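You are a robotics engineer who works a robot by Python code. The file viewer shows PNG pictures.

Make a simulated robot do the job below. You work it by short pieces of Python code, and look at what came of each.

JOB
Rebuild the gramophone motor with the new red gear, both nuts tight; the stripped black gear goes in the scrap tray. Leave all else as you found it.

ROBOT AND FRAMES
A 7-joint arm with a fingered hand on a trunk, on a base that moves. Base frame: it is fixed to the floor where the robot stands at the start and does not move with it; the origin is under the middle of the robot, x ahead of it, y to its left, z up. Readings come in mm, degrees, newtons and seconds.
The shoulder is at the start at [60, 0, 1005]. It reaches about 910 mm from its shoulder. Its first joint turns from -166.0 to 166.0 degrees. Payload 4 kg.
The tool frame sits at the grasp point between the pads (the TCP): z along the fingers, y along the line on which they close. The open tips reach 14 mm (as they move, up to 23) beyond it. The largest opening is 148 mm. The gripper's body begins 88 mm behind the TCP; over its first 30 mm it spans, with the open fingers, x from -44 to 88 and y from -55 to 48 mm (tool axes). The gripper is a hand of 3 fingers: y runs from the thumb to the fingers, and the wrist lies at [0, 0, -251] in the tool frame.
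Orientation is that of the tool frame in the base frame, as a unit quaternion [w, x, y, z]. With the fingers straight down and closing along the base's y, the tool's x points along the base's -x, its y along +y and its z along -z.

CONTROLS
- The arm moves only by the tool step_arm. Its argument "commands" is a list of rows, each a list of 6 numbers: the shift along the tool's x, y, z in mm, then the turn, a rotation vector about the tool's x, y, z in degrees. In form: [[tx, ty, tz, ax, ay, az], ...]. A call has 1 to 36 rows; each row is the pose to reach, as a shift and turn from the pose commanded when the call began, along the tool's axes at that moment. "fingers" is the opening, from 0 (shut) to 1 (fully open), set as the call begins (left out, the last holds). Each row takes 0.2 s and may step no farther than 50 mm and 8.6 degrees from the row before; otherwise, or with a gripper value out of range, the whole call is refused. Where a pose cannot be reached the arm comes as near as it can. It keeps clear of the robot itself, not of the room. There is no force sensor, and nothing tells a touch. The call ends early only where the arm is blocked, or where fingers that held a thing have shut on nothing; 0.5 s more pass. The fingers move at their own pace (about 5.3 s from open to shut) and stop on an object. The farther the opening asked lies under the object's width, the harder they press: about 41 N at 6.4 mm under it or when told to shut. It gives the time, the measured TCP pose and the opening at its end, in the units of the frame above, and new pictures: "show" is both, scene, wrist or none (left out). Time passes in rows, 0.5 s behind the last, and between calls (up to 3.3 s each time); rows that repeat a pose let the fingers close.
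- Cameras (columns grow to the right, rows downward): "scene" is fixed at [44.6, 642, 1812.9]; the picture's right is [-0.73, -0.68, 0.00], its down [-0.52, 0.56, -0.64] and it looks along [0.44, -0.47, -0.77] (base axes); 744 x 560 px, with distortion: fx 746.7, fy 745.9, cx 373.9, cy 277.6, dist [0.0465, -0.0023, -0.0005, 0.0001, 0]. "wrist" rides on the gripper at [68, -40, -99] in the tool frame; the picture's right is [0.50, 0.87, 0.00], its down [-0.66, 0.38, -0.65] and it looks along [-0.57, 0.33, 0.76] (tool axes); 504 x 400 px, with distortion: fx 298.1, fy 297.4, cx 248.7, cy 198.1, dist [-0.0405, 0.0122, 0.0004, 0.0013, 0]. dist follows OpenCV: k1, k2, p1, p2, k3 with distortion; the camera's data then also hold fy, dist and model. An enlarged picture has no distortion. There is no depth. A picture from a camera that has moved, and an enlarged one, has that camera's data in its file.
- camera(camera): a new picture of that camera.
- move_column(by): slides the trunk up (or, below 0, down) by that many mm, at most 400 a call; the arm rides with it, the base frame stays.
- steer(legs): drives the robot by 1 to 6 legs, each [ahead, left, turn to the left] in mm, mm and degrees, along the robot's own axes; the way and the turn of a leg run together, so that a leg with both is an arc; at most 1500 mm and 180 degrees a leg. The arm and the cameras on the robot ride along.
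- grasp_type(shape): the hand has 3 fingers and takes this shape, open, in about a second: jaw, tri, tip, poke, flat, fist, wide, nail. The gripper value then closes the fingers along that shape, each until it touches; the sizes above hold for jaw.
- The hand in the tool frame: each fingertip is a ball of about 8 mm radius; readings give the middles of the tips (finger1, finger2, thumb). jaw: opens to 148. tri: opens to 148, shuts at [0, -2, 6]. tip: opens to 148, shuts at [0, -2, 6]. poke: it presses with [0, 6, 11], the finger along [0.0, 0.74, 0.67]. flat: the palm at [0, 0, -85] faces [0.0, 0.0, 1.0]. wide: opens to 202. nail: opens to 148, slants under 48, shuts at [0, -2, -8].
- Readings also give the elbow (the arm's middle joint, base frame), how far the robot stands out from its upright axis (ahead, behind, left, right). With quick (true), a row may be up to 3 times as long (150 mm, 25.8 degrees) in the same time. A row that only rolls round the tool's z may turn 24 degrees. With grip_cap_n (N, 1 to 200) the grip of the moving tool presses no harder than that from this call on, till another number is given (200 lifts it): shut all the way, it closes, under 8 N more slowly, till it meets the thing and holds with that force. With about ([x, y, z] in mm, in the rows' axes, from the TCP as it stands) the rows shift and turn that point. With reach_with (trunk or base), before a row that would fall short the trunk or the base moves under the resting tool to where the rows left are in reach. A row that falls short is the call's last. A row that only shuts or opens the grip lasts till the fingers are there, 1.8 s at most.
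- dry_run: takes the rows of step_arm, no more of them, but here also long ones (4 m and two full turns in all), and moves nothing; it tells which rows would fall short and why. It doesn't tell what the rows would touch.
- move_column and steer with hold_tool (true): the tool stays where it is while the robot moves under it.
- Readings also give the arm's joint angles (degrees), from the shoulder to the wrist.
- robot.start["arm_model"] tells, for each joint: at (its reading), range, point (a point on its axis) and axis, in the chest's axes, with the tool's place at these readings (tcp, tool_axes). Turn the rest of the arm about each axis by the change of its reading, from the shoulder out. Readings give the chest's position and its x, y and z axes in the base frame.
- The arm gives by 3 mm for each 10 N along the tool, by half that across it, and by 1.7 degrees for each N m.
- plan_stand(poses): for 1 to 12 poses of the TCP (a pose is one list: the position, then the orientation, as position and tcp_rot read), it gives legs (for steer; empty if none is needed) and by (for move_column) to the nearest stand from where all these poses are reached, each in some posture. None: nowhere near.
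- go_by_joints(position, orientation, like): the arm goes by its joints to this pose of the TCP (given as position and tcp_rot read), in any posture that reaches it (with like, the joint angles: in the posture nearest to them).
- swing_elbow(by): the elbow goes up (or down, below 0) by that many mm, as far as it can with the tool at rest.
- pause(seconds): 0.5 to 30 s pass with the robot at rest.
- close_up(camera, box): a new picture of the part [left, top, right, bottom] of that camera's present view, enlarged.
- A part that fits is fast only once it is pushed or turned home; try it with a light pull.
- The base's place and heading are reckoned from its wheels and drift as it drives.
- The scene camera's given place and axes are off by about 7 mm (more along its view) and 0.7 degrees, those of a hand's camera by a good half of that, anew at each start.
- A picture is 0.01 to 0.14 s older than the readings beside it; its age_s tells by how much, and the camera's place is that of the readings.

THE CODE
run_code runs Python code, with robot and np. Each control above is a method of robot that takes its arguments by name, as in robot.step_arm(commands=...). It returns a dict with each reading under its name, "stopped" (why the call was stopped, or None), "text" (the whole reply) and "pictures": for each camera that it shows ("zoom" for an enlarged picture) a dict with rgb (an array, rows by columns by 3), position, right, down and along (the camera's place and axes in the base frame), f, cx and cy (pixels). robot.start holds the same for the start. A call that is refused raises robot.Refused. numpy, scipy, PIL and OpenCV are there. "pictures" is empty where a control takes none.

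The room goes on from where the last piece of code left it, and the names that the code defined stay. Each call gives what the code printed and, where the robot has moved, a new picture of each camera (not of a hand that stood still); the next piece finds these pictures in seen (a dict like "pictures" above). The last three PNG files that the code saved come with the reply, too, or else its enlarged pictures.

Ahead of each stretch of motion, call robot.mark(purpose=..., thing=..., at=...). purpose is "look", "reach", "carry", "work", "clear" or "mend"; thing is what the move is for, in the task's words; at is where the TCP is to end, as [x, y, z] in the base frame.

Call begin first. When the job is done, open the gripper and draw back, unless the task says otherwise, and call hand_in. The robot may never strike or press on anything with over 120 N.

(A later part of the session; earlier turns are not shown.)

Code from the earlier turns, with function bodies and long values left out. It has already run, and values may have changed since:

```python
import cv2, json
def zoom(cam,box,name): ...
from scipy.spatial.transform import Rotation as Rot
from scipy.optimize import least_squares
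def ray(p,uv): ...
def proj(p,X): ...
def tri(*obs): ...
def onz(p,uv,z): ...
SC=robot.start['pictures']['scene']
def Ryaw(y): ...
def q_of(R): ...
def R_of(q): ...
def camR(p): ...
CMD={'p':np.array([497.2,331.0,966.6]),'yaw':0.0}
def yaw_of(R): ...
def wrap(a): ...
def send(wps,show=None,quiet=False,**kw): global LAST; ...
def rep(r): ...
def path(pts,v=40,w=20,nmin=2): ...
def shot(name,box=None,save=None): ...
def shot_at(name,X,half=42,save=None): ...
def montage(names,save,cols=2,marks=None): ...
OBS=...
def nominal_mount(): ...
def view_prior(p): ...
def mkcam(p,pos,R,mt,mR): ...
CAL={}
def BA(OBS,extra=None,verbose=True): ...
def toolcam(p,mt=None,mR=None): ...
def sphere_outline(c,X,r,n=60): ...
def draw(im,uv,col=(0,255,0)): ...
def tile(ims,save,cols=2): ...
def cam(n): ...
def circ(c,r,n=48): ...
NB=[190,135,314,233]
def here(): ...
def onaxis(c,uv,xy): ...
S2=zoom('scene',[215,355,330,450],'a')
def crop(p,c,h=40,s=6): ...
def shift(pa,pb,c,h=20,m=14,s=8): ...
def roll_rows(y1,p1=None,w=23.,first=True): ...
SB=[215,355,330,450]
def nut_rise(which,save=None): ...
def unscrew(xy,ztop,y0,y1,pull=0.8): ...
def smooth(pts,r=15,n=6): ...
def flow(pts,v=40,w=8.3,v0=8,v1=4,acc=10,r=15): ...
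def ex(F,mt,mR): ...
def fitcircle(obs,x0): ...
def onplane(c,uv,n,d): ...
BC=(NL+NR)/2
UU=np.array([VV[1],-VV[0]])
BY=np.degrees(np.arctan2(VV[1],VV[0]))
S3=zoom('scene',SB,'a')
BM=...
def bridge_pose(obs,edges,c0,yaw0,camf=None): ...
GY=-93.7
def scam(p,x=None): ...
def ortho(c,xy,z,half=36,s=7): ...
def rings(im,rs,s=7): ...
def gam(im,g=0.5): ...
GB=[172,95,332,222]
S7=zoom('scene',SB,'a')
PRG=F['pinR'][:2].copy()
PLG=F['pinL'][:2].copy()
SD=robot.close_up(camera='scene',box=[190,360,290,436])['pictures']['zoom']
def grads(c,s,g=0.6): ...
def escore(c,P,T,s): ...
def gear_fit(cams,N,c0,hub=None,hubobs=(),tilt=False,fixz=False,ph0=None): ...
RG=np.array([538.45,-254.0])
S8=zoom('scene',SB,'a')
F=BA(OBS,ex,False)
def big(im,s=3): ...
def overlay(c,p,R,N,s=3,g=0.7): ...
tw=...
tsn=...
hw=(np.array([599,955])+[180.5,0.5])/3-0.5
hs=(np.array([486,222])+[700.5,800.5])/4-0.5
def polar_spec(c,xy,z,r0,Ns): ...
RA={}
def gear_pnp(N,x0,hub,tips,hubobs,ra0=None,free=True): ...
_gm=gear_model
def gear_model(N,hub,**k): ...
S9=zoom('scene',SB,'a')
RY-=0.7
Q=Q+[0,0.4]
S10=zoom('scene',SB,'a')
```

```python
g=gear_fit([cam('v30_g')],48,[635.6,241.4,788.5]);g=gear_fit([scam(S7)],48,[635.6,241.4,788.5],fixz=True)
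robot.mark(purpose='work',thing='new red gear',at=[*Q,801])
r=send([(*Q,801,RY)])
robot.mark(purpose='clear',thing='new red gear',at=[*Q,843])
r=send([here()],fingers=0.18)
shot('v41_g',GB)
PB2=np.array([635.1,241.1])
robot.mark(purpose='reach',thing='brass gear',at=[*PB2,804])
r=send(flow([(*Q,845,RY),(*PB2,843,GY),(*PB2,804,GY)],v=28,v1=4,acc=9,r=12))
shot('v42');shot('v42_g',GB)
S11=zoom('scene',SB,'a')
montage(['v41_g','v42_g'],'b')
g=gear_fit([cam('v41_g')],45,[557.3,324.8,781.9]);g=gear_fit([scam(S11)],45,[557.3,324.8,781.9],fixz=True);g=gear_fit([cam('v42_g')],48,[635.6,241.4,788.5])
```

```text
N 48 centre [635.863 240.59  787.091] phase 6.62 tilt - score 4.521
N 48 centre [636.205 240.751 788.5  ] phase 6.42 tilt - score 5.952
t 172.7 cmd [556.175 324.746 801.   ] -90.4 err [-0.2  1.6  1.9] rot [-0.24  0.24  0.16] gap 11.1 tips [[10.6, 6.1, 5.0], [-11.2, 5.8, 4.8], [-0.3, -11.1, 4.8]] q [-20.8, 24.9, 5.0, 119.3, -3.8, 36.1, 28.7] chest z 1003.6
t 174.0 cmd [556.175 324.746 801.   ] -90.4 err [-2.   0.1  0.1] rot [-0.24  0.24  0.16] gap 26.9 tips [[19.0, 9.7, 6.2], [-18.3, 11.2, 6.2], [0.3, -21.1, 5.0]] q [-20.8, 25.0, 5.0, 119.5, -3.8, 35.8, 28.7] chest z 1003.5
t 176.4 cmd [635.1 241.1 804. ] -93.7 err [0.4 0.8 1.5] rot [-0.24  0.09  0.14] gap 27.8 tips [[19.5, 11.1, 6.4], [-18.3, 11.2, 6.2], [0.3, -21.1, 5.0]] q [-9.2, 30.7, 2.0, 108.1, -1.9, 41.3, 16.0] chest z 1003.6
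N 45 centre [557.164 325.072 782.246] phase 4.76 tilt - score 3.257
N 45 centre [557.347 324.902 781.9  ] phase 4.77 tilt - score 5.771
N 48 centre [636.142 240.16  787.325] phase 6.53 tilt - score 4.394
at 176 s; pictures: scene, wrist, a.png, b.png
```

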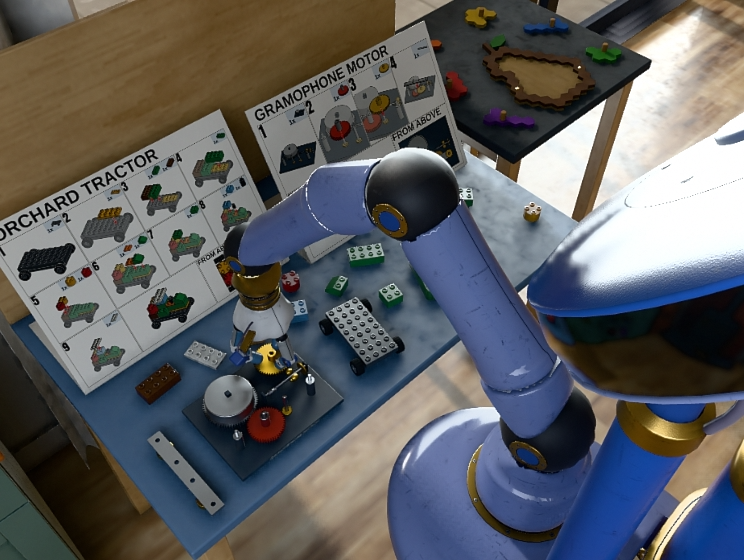

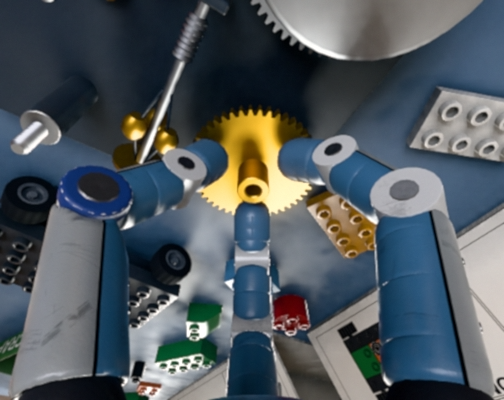

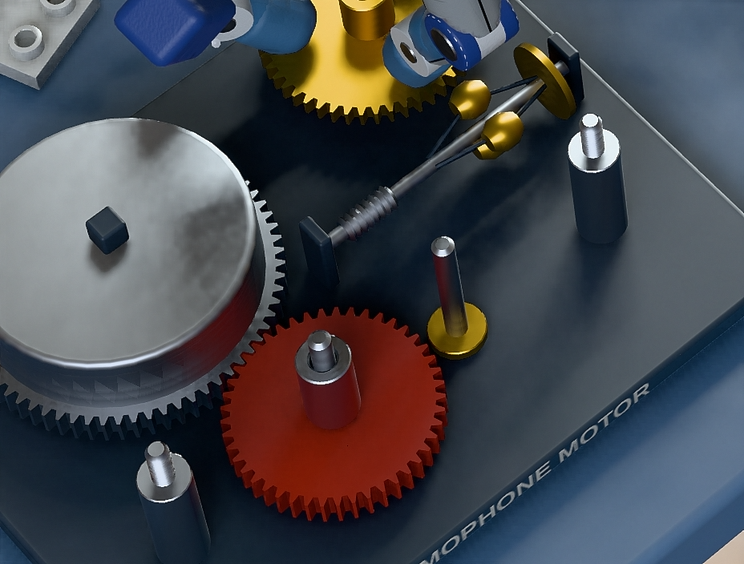

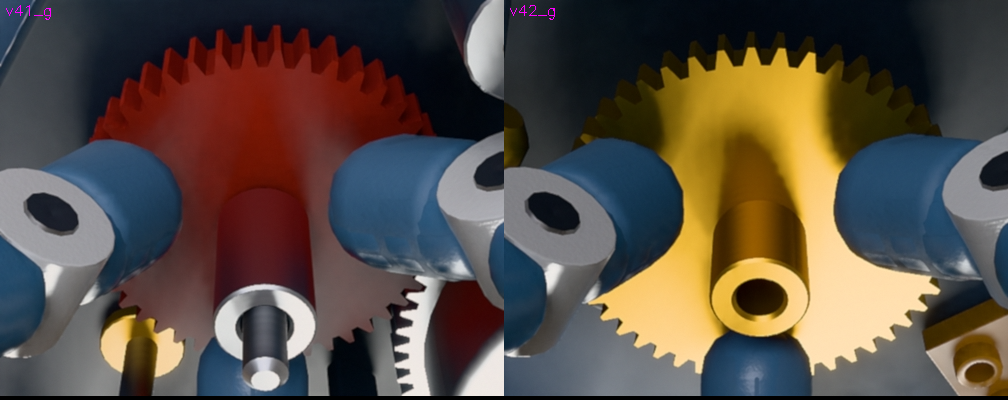

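```python
r=send([here()],fingers=0.0,grip_cap_n=12)
shot('v43_g',GB)
Q=PRG+[-0.9,0.1]
robot.mark(purpose='carry',thing='brass gear',at=[*Q,806])
r=send(flow([(*PB2,860,GY),(*Q,862,GY),(*Q,853,GY)],v=24,v0=5,v1=3,acc=8,r=10))
shot('v44');shot('v44_g',GB)
for k in ['pinL']: shot_at('v44_'+k,CAL['F'][k])
S12=zoom('scene',SB,'a')
montage(['v42_g','v43_g','v44_g','v44_pinL'],'b',marks={'v44_pinL':proj(cam('v44_pinL'),F['pinL'])})
g=gear_fit([cam('v44_g')],48,[*PRG,837]);g=gear_fit([scam(S12)],48,[*PRG,837.5],fixz=True)
for ra in (30.9,31.05,31.25):
    RA[48]=ra;g=gear_fit([cam('v25_brass'),scam(S3),cam('v26_g')],48,[*PRG,790.5])
```

```text
t 178.0 cmd [635.1 241.1 804. ] -93.7 err [1.  0.7 0.2] rot [-0.24  0.09  0.14] gap 12.0 tips [[10.6, 5.8, 6.2], [-10.9, 5.4, 4.6], [0.0, -10.9, 4.6]] q [-9.2, 30.7, 2.0, 108.2, -1.9, 41.2, 16.0] chest z 1003.5
t 180.5 cmd [553.855 284.915 853.   ] -93.7 err [0.8 1.1 0.2] rot [-0.24  0.09  0.14] gap 11.9 tips [[10.6, 5.8, 6.2], [-10.9, 5.4, 4.6], [0.0, -10.9, 4.6]] q [-16.0, 16.4, 4.2, 120.9, -2.0, 42.9, 25.1] chest z 1003.5
N 48 centre [555.135 284.177 836.089] phase 6.74 tilt - score 3.381
N 48 centre [554.757 284.805 837.5  ] phase 6.68 tilt - score 3.83
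N 48 centre [554.466 285.247 791.694] phase 6.23 tilt - score 6.734
N 48 centre [554.59  285.073 791.339] phase 6.24 tilt - score 7.037
N 48 centre [554.772 284.827 790.847] phase 6.24 tilt - score 6.953
at 180 s; pictures: scene, wrist, a.png, b.png
```

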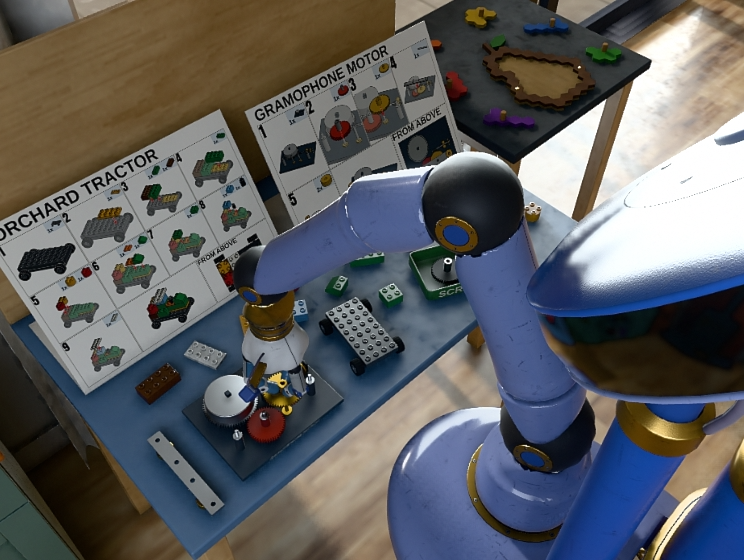

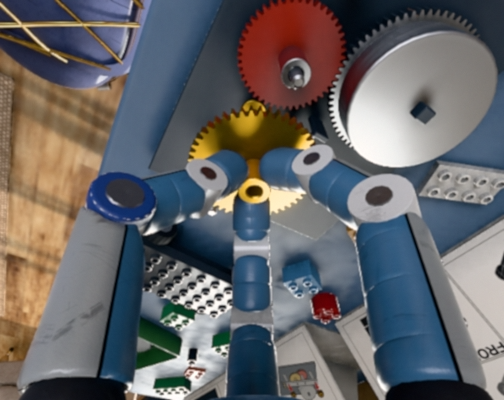

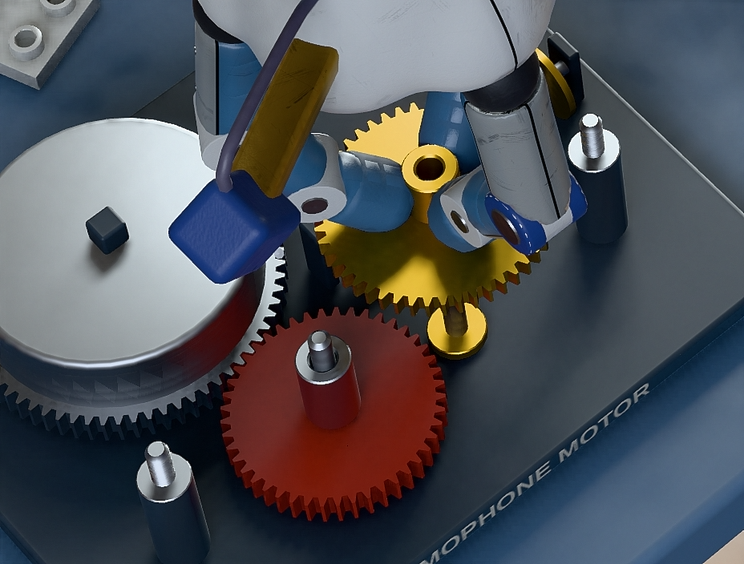

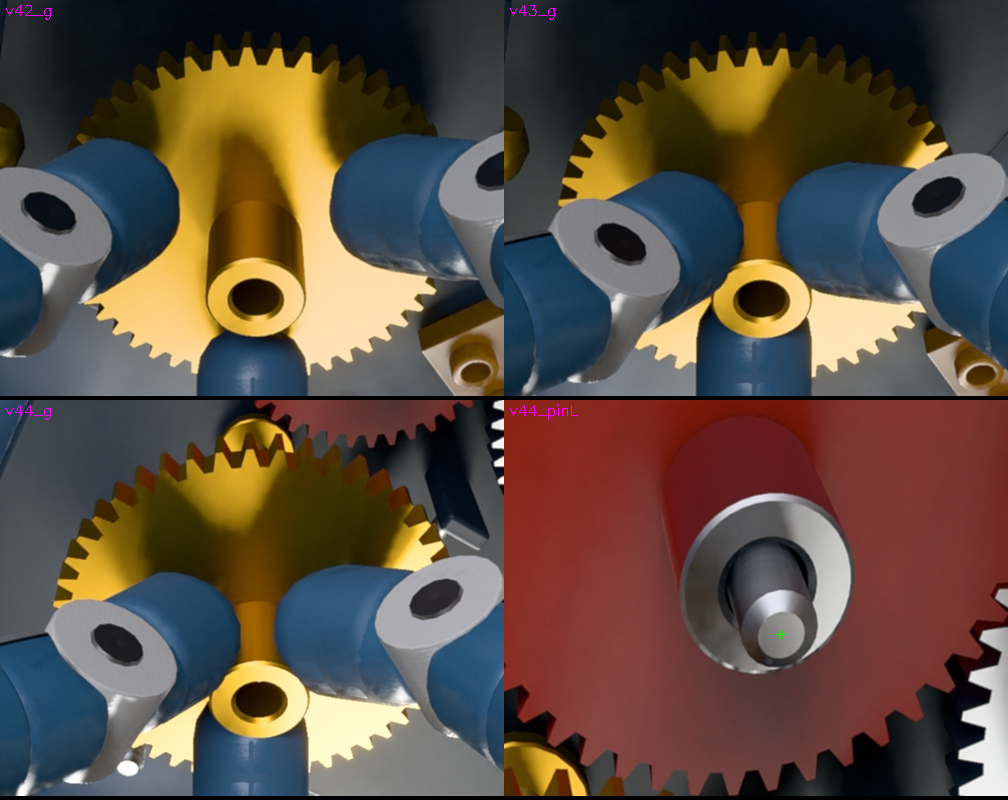

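```python
Y2=GY-0.2;Q=Q+[-0.1,0.1]
r=send([(*Q,z,Y2) for z in (851,848.5,846,843.5,840,835,829,823,818,814.5,811.5,808.5,805.8)])
shot('v45');shot('v45_g',GB)
S13=zoom('scene',SB,'a')
montage(['v27_g','v45_g'],'b')
g=gear_fit([cam('v45_g')],48,[*PRG,790.5]);g=gear_fit([scam(S13)],48,[*PRG,790.7],fixz=True)
```

```text
t 183.3 cmd [553.755 285.015 805.8  ] -93.9 err [0.6 2.1 1.3] rot [-0.24  0.09  0.34] gap 12.1 tips [[9.5, 7.3, 5.2], [-10.9, 5.4, 4.6], [0.0, -10.9, 4.6]] q [-16.5, 22.2, 3.8, 122.8, -2.8, 35.2, 25.9] chest z 1003.6
N 48 centre [554.774 283.989 789.08 ] phase 5.97 tilt - score 3.826
N 48 centre [555.488 284.82  790.7  ] phase 5.83 tilt - score 4.052
at 183 s; pictures: scene, wrist, a.png, b.png
```

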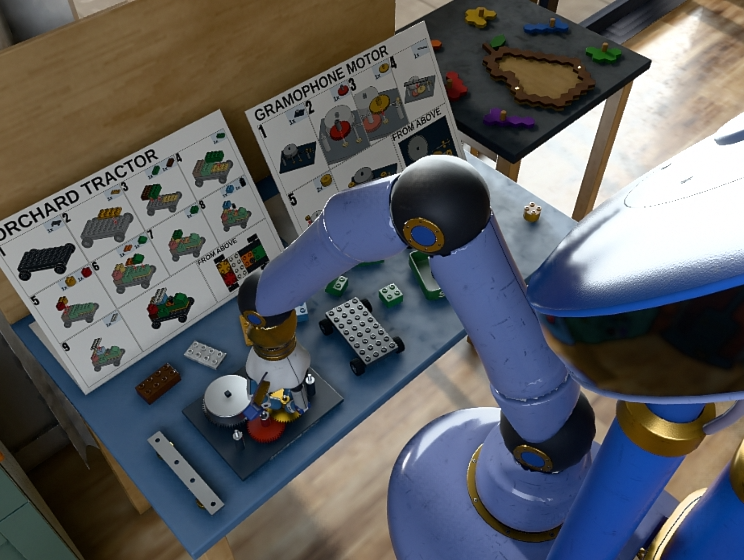

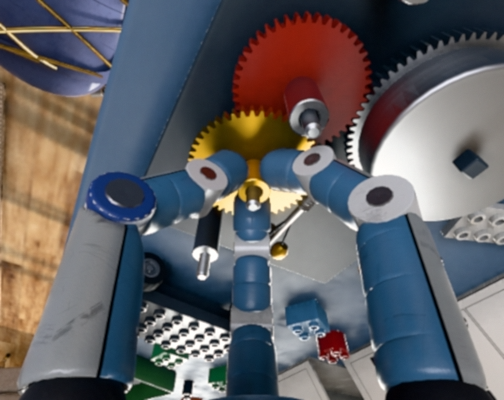

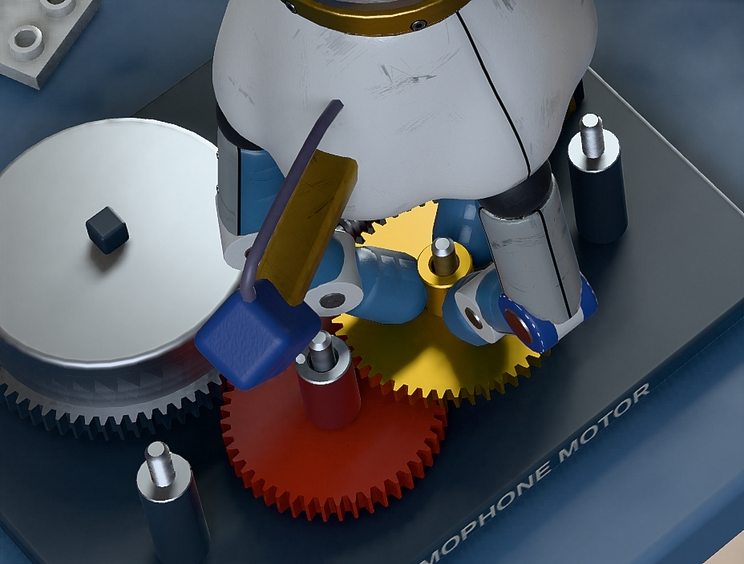

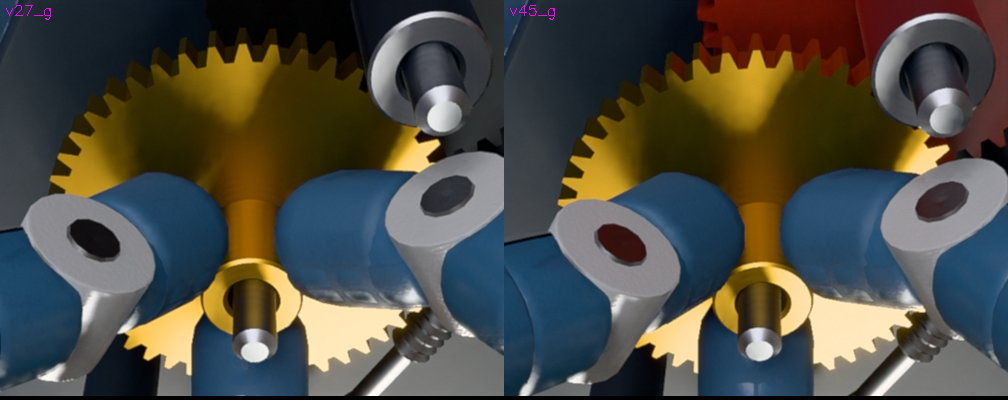

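```python
bp,bR=bridge_pose([('v24_end','hL',(176,229)),('v24_end','bBL',(62,253)),('v24_end','bFL',(222,301)),('v24_mid','pR',(214.5,194.5)),('v24_top','hR',(274.5,74))],[('v24_top',-1,(499,0)),('v24_top',-1,(208,395)),('v24_top',1,(145,0)),('v24_top',1,(0,245))],[587,458,779],-3.4)
vb=bR.apply([0,1,0])[:2];YB=np.degrees(np.arctan2(vb[1],vb[0]));ub=bR.apply([1,0,0])[:2]
GP=bp[:2]-7.2*ub;print(GP,YB)
robot.mark(purpose='work',thing='brass gear',at=[*Q,804.4])
r=send([(*Q,804.4,Y2+0.3)])
robot.mark(purpose='clear',thing='brass gear',at=[*Q,850])
r=send([here()],fingers=0.2)
shot('v46_g',GB)
robot.mark(purpose='reach',thing='bridge',at=[*GP,780])
r=send(flow([(*Q,856,Y2),(*GP,850,YB),(*GP,780.1,YB)],w=12,v=36,r=18),quick=True,fingers=0.33)
shot('v47');shot('v47_end',[140,215,250,302]);shot('v47_mid',[200,90,340,201]);shot('v47_top',[285,0,405,95])
montage(['v46_g','v47_end','v47_mid','v47_top'],'b',2)
S14=zoom('scene',SB,'a')
print('hub shifts px',shift(S3,S14,(445,262),26),shift(S3,S14,(322,356),26))
g=gear_fit([scam(S14)],48,[*PRG,790.7],fixz=True);g=gear_fit([scam(S3)],48,[*PRG,790.7],fixz=True);g=gear_fit([scam(S14)],45,[*PLG,781.9],fixz=True)
```

```text
centre top [586.378 457.809 779.207] pitch,roll,yaw [ 0.179 -0.486 -2.523] sd [0.059 0.061 0.17  0.122 0.461 0.049] res 2.72
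  hL [656.11  454.737 779.425] hR [516.646 460.88  778.989]
[586.695 465.001] -2.5223901185204216
t 183.8 cmd [553.755 285.015 804.4  ] -93.6 err [0.2 1.9 2.4] rot [-0.16  0.01  0.2 ] gap 12.3 tips [[10.8, 7.0, 5.1], [-10.9, 5.4, 4.6], [0.0, -10.9, 4.6]] q [-16.5, 22.2, 3.7, 123.0, -2.9, 35.0, 26.0] chest z 1003.6
t 185.4 cmd [553.755 285.015 804.4  ] -93.6 err [0.3 1.4 1.2] rot [-0.16  0.01  0.04] gap 29.8 tips [[11.8, 6.5, 0.5], [-12.1, 6.6, 1.9], [0.2, -16.8, 1.7]] q [-16.5, 22.5, 3.8, 122.9, -2.8, 34.9, 25.9] chest z 1003.3
t 188.8 cmd [586.695 465.001 780.1  ] -2.5 err [0.2 1.6 0.9] rot [-0.11  0.12 -0.11] gap 49.0 tips [[29.1, 17.4, 6.3], [-27.1, 16.5, 5.5], [0.1, -32.3, 6.4]] q [-22.4, 41.8, 22.2, 96.4, -20.5, 45.9, -33.5] chest z 1003.5
hub shifts px (array([0.375, 1.25 ]), 0.95) (array([-0.25 ,  0.625]), 0.945)
N 48 centre [554.523 285.004 790.7  ] phase 6.45 tilt - score 9.312
N 48 centre [554.962 284.776 790.7  ] phase 6.24 tilt - score 9.459
N 45 centre [557.343 324.931 781.9  ] phase 4.81 tilt - score 4.767
at 189 s; pictures: scene, wrist, b.png, a.png
```

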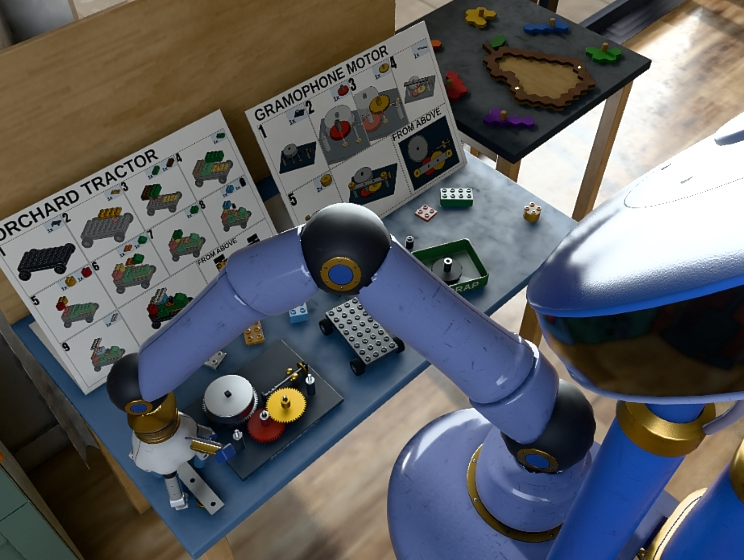

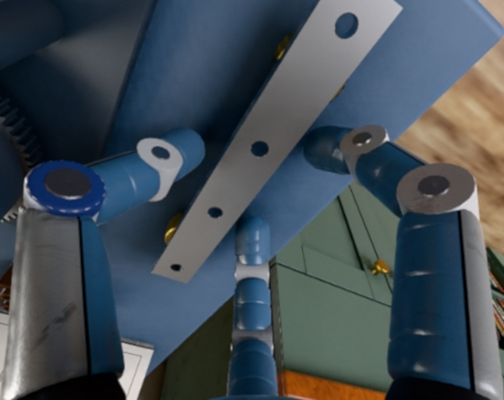

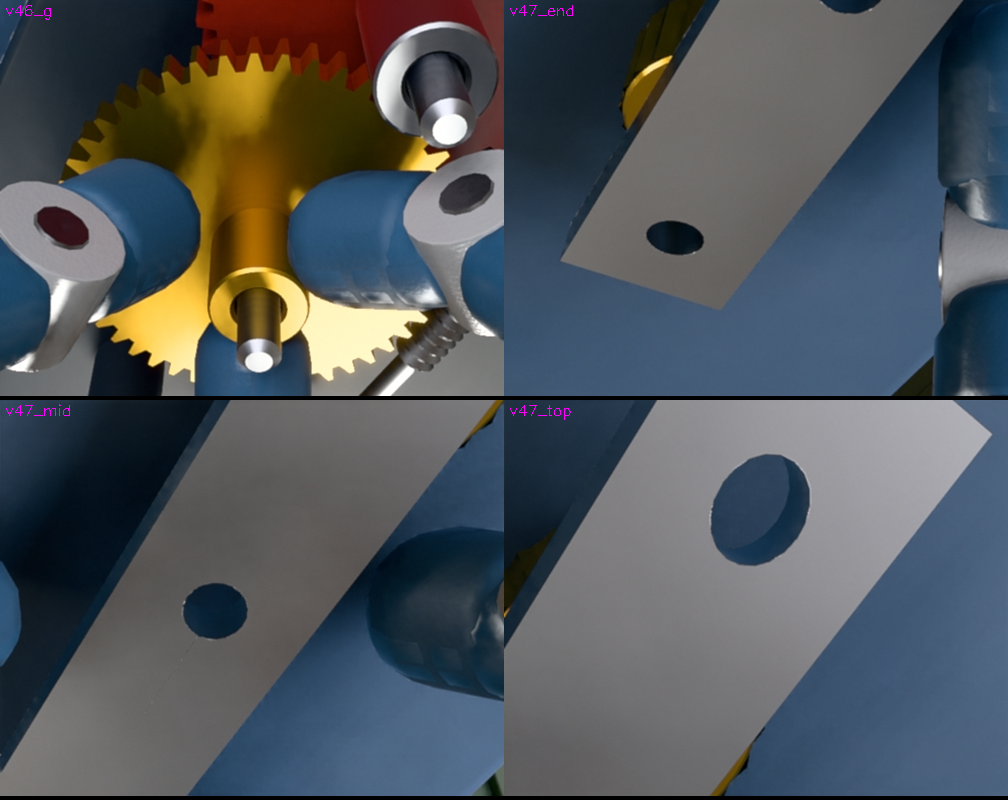

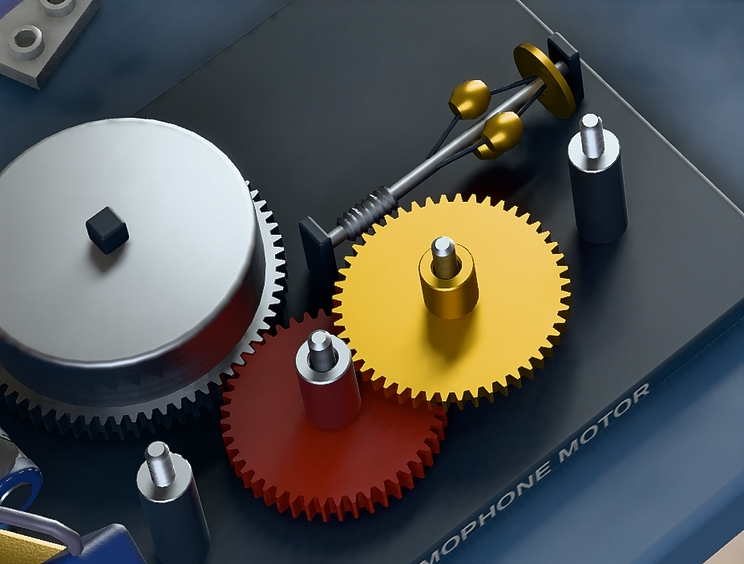

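```python
r=send([here()],fingers=0.0,grip_cap_n=6)
shot('v48');shot('v48_end',[140,215,250,302]);shot('v48_mid',[200,90,340,201]);shot('v48_top',[285,0,405,95])
montage(['v48','v48_end','v48_mid','v48_top'],'b',2)
t=np.array(r['fingertips']);ok=abs(t[2,1]+24.5)<3 and abs(t[0,1]-9.5)<3 and t[:,2].min()>2.5;print(ok)
if ok:
    G3=BC-8.4*UU
    robot.mark(purpose='carry',thing='bridge',at=[*G3,814])
    rows=flow([(*GP,850,YB),(*G3,852,BY),(*G3,835,BY)],v=28,v0=4,v1=3,acc=7,r=14);print(len(rows));r=send(rows)
    shot('v49');shot('v49_end',[140,200,260,295]);shot('v49_mid',[200,90,340,201]);shot('v49_top',[290,0,410,95])
    montage(['v49','v49_end','v49_mid','v49_top'],'c',2)
    S15=zoom('scene',SB,'a')
```

```text
t 190.7 cmd [586.695 465.001 780.1  ] -2.5 err [0.2 1.4 0.6] rot [ 0.    0.   -0.11] gap 26.4 tips [[11.6, 8.1, 4.9], [-12.8, 8.8, 3.9], [-0.2, -24.9, 5.8]] q [-22.4, 41.8, 22.1, 96.5, -20.5, 45.8, -33.5] chest z 1003.5
True
18
t 194.7 cmd [547.677 305.345 835.   ] 86.3 err [-0.7  0.3  0.1] rot [0.09 0.24 0.02] gap 25.9 tips [[11.2, 6.7, 5.7], [-13.0, 7.5, 5.6], [-0.3, -25.7, 5.9]] q [16.9, 25.5, 46.8, 121.4, -26.8, 43.9, -129.3] chest z 1003.5
at 195 s; pictures: scene, wrist, b.png, c.png, a.png
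```

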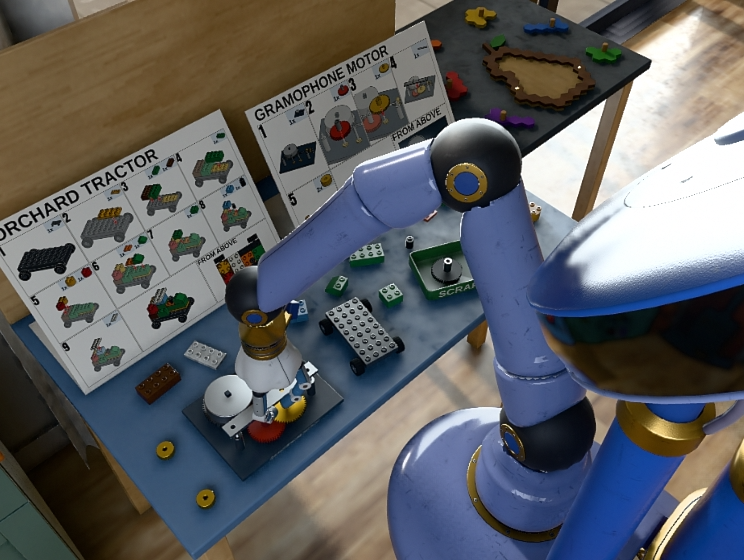

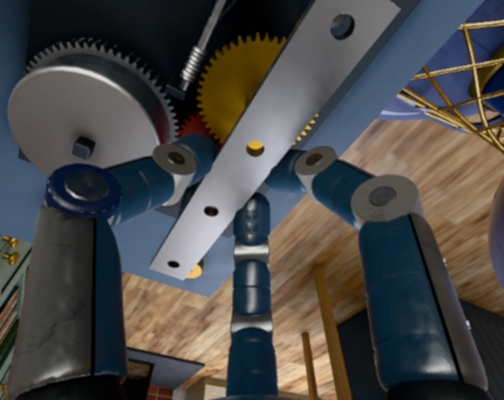

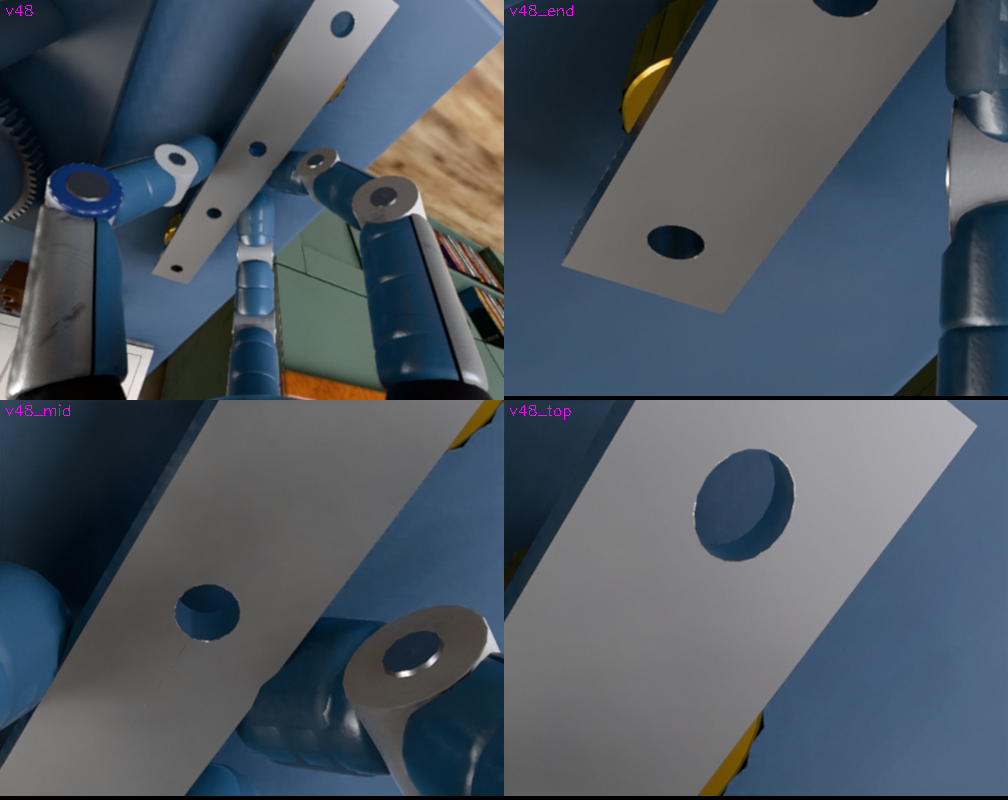

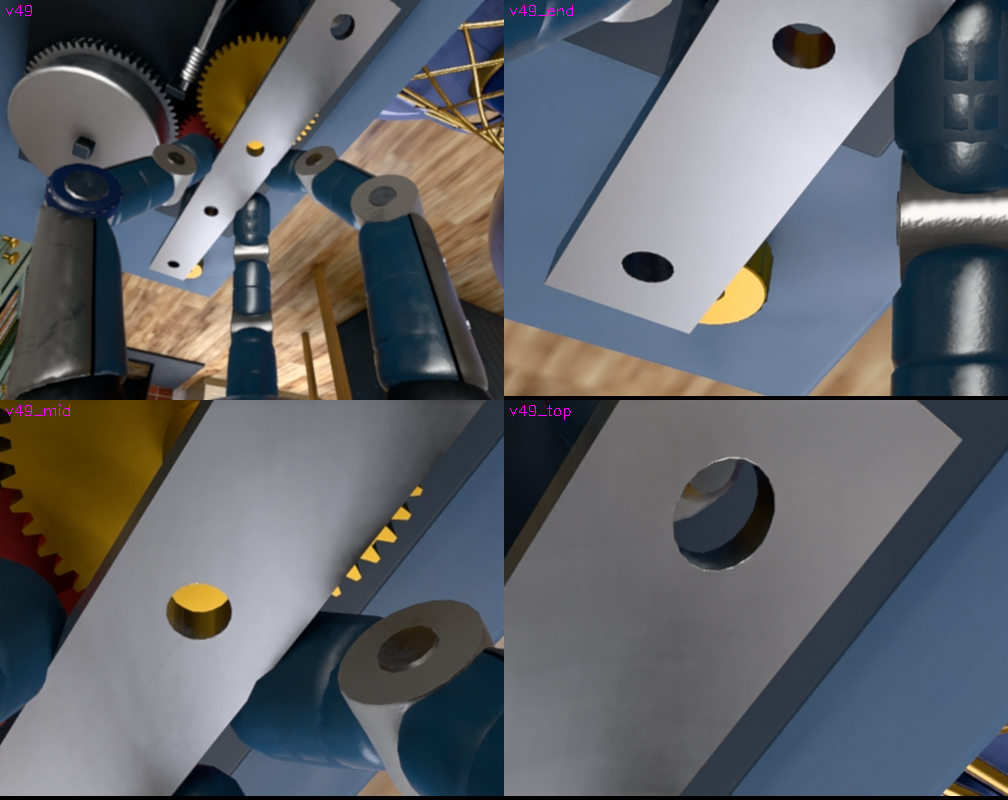

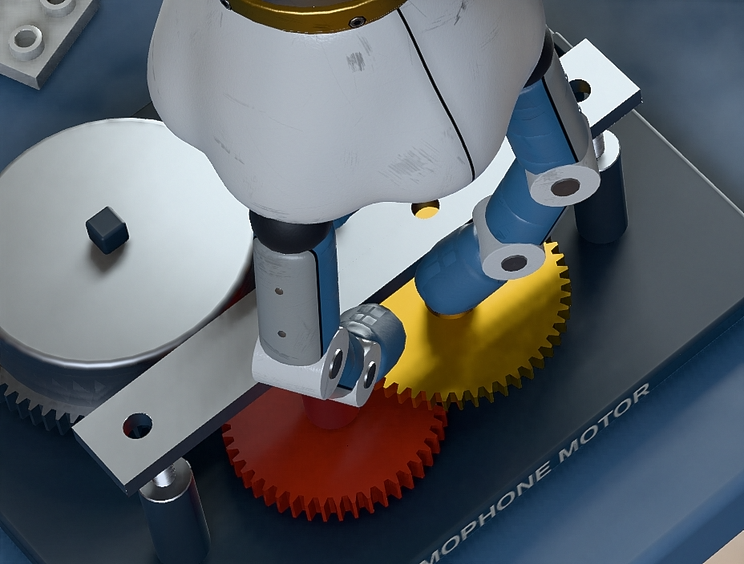

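```python
shot_at('v49_cFL',CAL['F']['cFL']);shot_at('v49_cBL',CAL['F']['cBL'])
OBS['v49_end']={'cFL':(376,156)};OBS['v22_end']={'cFL':(420,89)};OBS['v19_end']['cFL']=(275,190)
F=BA(OBS,ex,False);print(CAL['P']['v49'][0]-CMD['p'])
NL=F['studL'][:2].copy();NR=F['studR'][:2].copy();BC=(NL+NR)/2;VV=(NL-NR)/np.linalg.norm(NL-NR);UU=np.array([VV[1],-VV[0]]);print(NL,NR,BC,np.degrees(np.arctan2(VV[1],VV[0])))
SV={'S15':S15,'S2':S2}
camf=lambda n: scam(SV[n]) if n in SV else cam(n)
wo=[('v49_end','hL',(143.5,267)),('v49_end','pL',(299.5,46)),('v49_end','bBL',(41,284)),('v49_end','bFL',(186,334)),('v49_mid','pR',(199,211.5)),('v49_top','hR',(219.5,114)),('v49_top','bFR',(458,39.5))]
we=[('v49_top',-1,(174,395)),('v49_top',1,(119,0)),('v49_top',1,(0,190))]
so=[('S15','hL',(137,425.5)),('S15','bBL',(72,427)),('S15','bFL',(123.5,485)),('S15','bBR',(586,38.5)),('S15','bFR',(640,91))]
bridge_pose(wo,we,[556,305,833],BY,camf)
bp,bR=bridge_pose(wo+so,we,[556,305,833],BY,camf)
ims=[]
for n,k,uv in so:
    uv=np.array(uv,float);im=crop(S15,uv,40,5);q=(proj(scam(S15),bp+bR.apply(BM[k]))-(uv.astype(int)-40)+0.5)*5-0.5;cv2.drawMarker(im,(int(q[0]),int(q[1])),(0,255,0),cv2.MARKER_CROSS,15,1);ims.append(im)
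tile(ims,'a',3)
```

```text
[0.183 0.057 0.185]
[560.389 374.483] [551.523 234.93 ] [555.956 304.707] 86.3649420765209
centre top [557.747 306.068 833.583] pitch,roll,yaw [-1.13   1.458 85.962] sd [0.051 0.04  0.115 0.098 0.48  0.043] res 1.79
  hL [562.644 375.682 832.206] hR [552.85  236.453 834.96 ]
centre top [557.747 306.136 833.521] pitch,roll,yaw [-1.141  1.48  85.958] sd [0.042 0.036 0.086 0.072 0.432 0.034] res 2.65
  hL [562.647 375.75  832.131] hR [552.846 236.522 834.912]
Traceback (most recent call last):
  File "code62", line 15, in <module>
    uv=np.array(uv,float);im=crop(S15,uv,40,5);q=(proj(scam(S15),bp+bR.apply(BM[k]))-(uv.astype(int)-40)+0.5)*5-0.5;cv2.drawMarker(im,(int(q[0]),int(q[1])),(0,255,0),cv2.MARKER_CROSS,15,1);ims.append(im)
                             ~~~~^^^^^^^^^^^^^
  File "code22", line 3, in crop
    im=p['rgb'][int(c[1])-h:int(c[1])+h,int(c[0])-h:int(c[0])+h];return cv2.resize(im,None,fx=s,fy=s,interpolation=cv2.INTER_CUBIC)
                                                                        ~~~~~~~~~~^^^^^^^^^^^^^^^^^^^^^^^^^^^^^^^^^^^^^^^^^^^^^^^^^
cv2.error: OpenCV(4.12.0) /io/opencv/modules/imgproc/src/resize.cpp:4208: error: (-215:Assertion failed) !ssize.empty() in function 'resize'
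at 195 s; pictures: 380_zoom.png, 382_zoom.png
```

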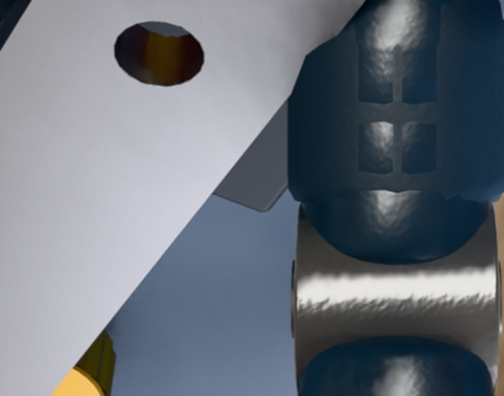

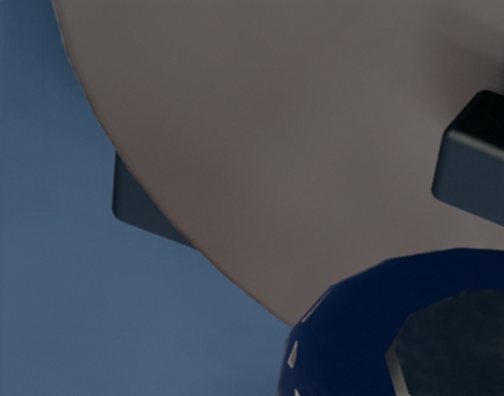

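```python
G4=CMD['p'][:2]+[-1.7,-1.4];Y4=CMD['yaw']+0.4
r=send([(*G4,z,Y4) for z in (833.5,832,830.3,828.3,826.3,824.3)])
shot('v50');shot('v50_end',[140,200,260,295]);shot('v50_mid',[200,90,340,201]);shot('v50_top',[290,0,410,95])
montage(['v50','v50_end','v50_mid','v50_top'],'c',2)
S16=zoom('scene',SB,'a')
```

```text
t 196.1 cmd [545.977 303.945 824.3  ] 86.7 err [0.2 1.8 3.1] rot [0.   0.16 0.02] gap 25.9 tips [[11.2, 6.7, 5.7], [-13.0, 7.5, 5.6], [-0.3, -25.7, 5.9]] q [16.3, 26.4, 45.8, 122.3, -28.1, 42.4, -128.7] chest z 1003.5
at 196 s; pictures: scene, wrist, c.png, a.png
```

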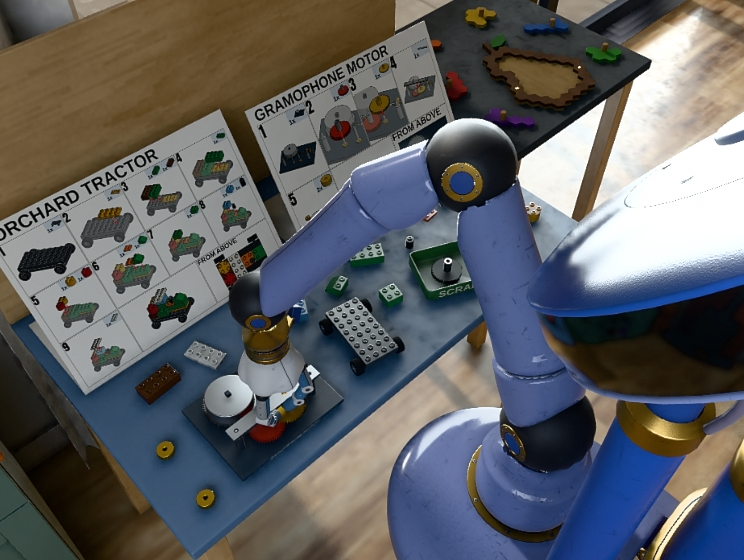

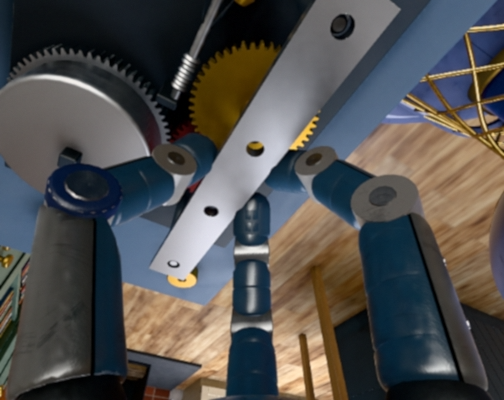

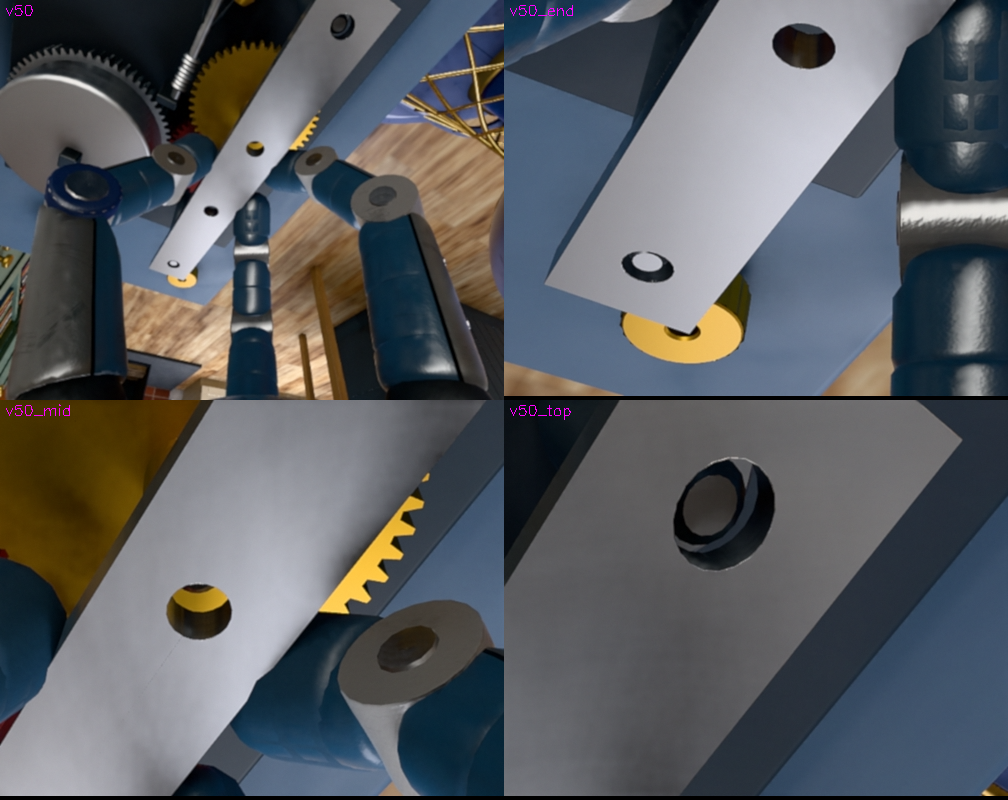

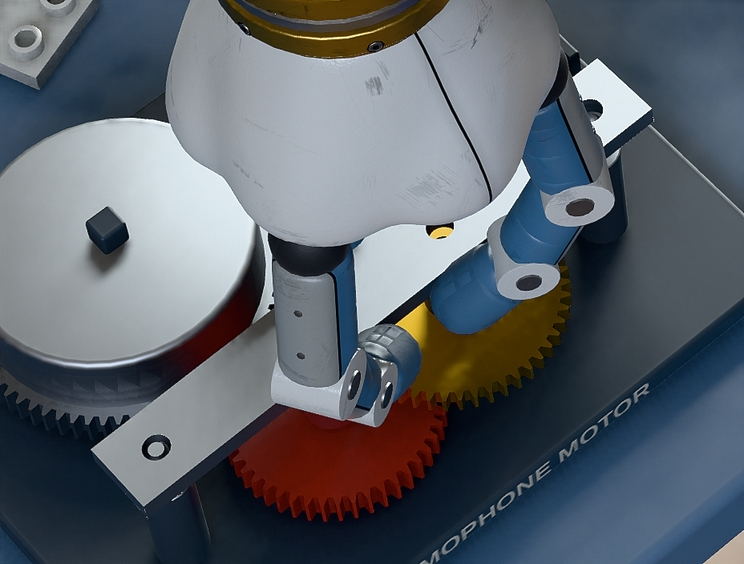

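```python
r=send([(*G4,z,Y4) for z in (822.5,820.5,818.5,816.5,814.8,813.3)])
shot('v51');shot('v51_end',[140,200,260,295]);shot('v51_mid',[200,90,340,201]);shot('v51_top',[290,0,410,95])
montage(['v51','v51_end','v51_mid','v51_top'],'c',2)
S17=zoom('scene',SB,'a')
```

```text
t 197.6 cmd [545.977 303.945 813.3  ] 86.7 err [0.3 2.8 2. ] rot [0.   0.16 0.02] gap 25.9 tips [[11.2, 6.7, 5.7], [-13.0, 7.5, 5.6], [-0.3, -25.7, 5.9]] q [15.1, 27.7, 44.5, 122.7, -29.8, 40.8, -127.3] chest z 1003.5
at 198 s; pictures: scene, wrist, c.png, a.png
```

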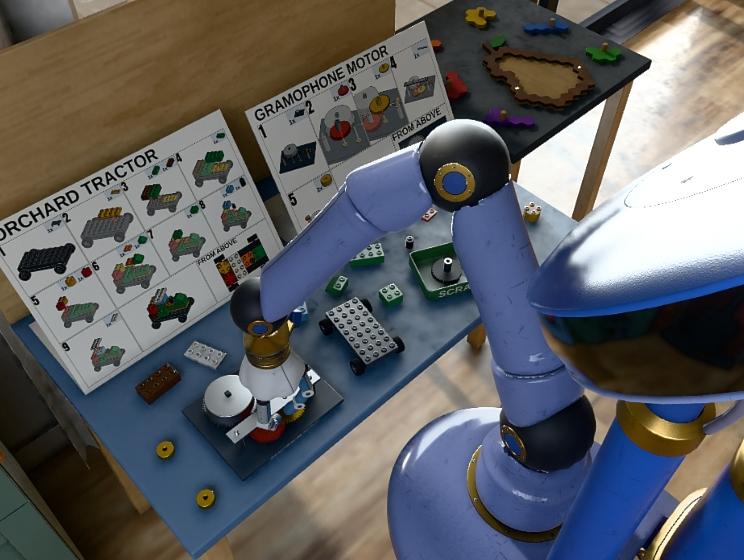

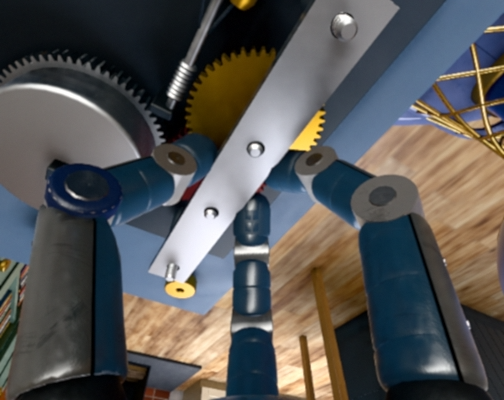

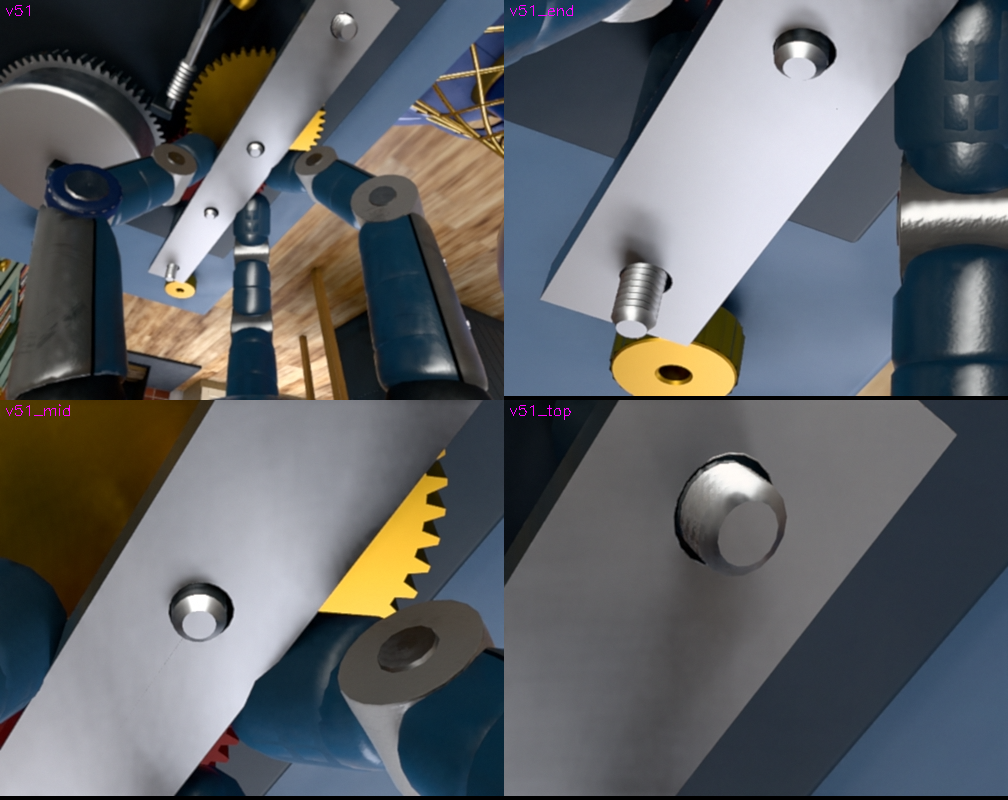

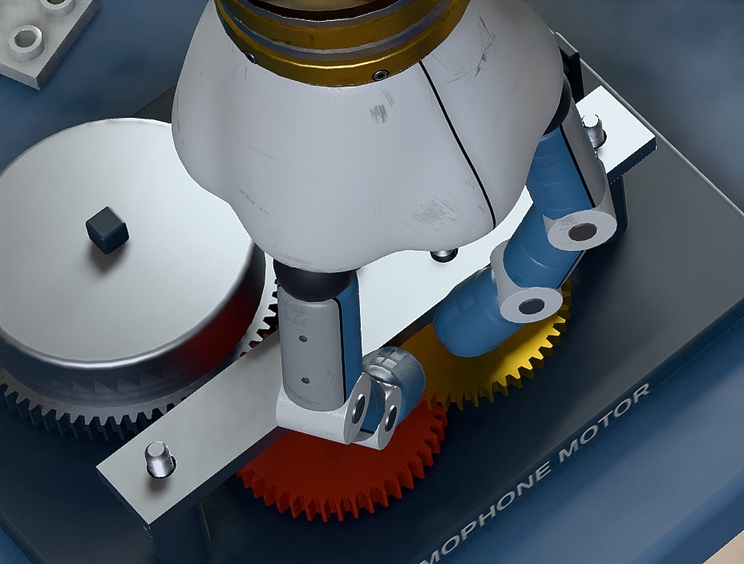

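```python
OBS.update({'v51_end':{'studL':(127.5,329),'pinL':(295.5,69),'cFL':(349,241)},'v51_mid':{'pinR':(199,225.5)},'v51_top':{'studR':(244,134)}})
SN=zoom('scene',[135,430,235,516],'c')
robot.mark(purpose='clear',thing='bridge',at=[*G4,855])
r=send([(*G4,812.9,Y4)],fingers=0.29)
print(r['fingertips'])
for uv in [(165,449),(205.5,497)]: print(onz(scam(SC),uv,772.9))
```

```text
t 199.0 cmd [545.977 303.945 812.9  ] 86.7 err [-1.1  2.6  0.4] rot [0.   0.16 0.02] gap 41.2 tips [[24.8, 14.9, 7.1], [-25.7, 13.9, 6.2], [-0.1, -29.1, 6.2]] q [14.9, 27.9, 44.3, 122.8, -30.0, 40.7, -127.1] chest z 1003.5
[[24.8, 14.9, 7.1], [-25.7, 13.9, 6.2], [-0.1, -29.1, 6.2]]
[640.001 454.439 772.9  ]
[535.505 460.639 772.9  ]
at 199 s; pictures: scene, wrist, c.png
```

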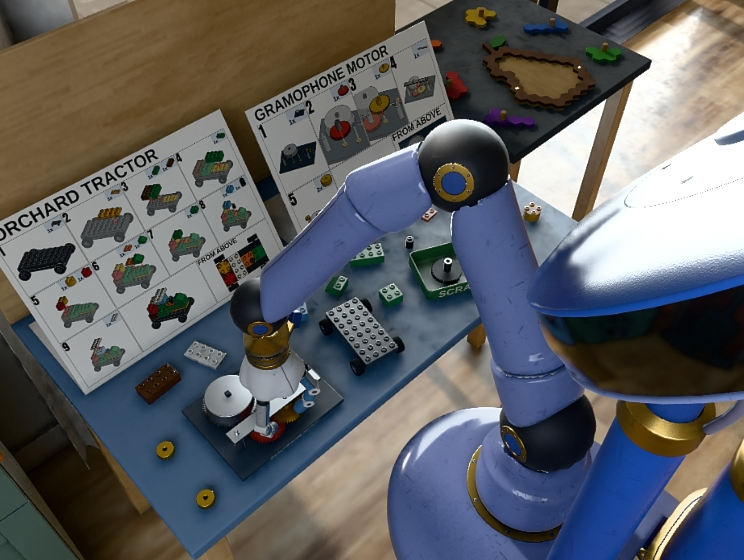

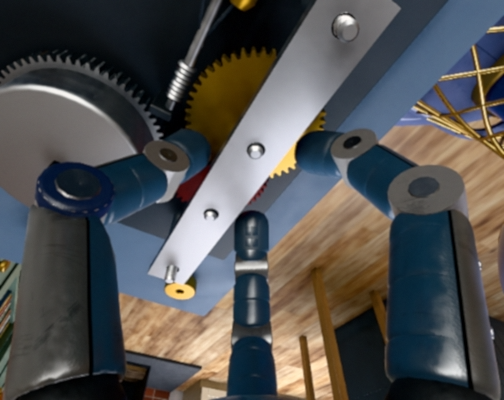

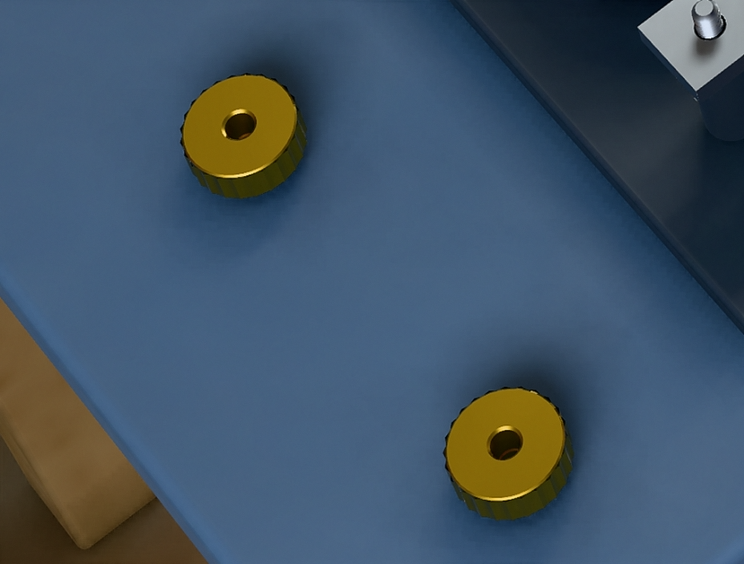

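```python
PL=onz(scam(SN),(239,124.5),772.9)[:2];PR=onz(scam(SN),(505,443),772.9)[:2];print(PL,PR,onz(cam('v51_end'),(169,376),772.9))
robot.mark(purpose='reach',thing='left nut',at=[*PL,774])
r=send(flow([(*G4,852,Y4),(*PL,846,95),(*PL,774.2,95)],v=34,v1=4,acc=9,r=16))
shot('v52');shot('v52_nut',NB,save='b')
S18=zoom('scene',SB,'a')
```

```text
[640.357 454.568] [535.117 461.28 ] [535.091 462.118 772.9  ]
t 202.0 cmd [640.357 454.568 774.2  ] 95.0 err [-0.8  1.8  0.9] rot [ 0.16  0.01 -0.06] gap 41.6 tips [[24.8, 14.9, 7.1], [-25.0, 14.5, 5.5], [-0.1, -29.1, 6.2]] q [-8.3, 52.2, 39.6, 86.8, -37.8, 54.8, -125.7] chest z 1003.5
at 202 s; pictures: scene, wrist, b.png, a.png
```

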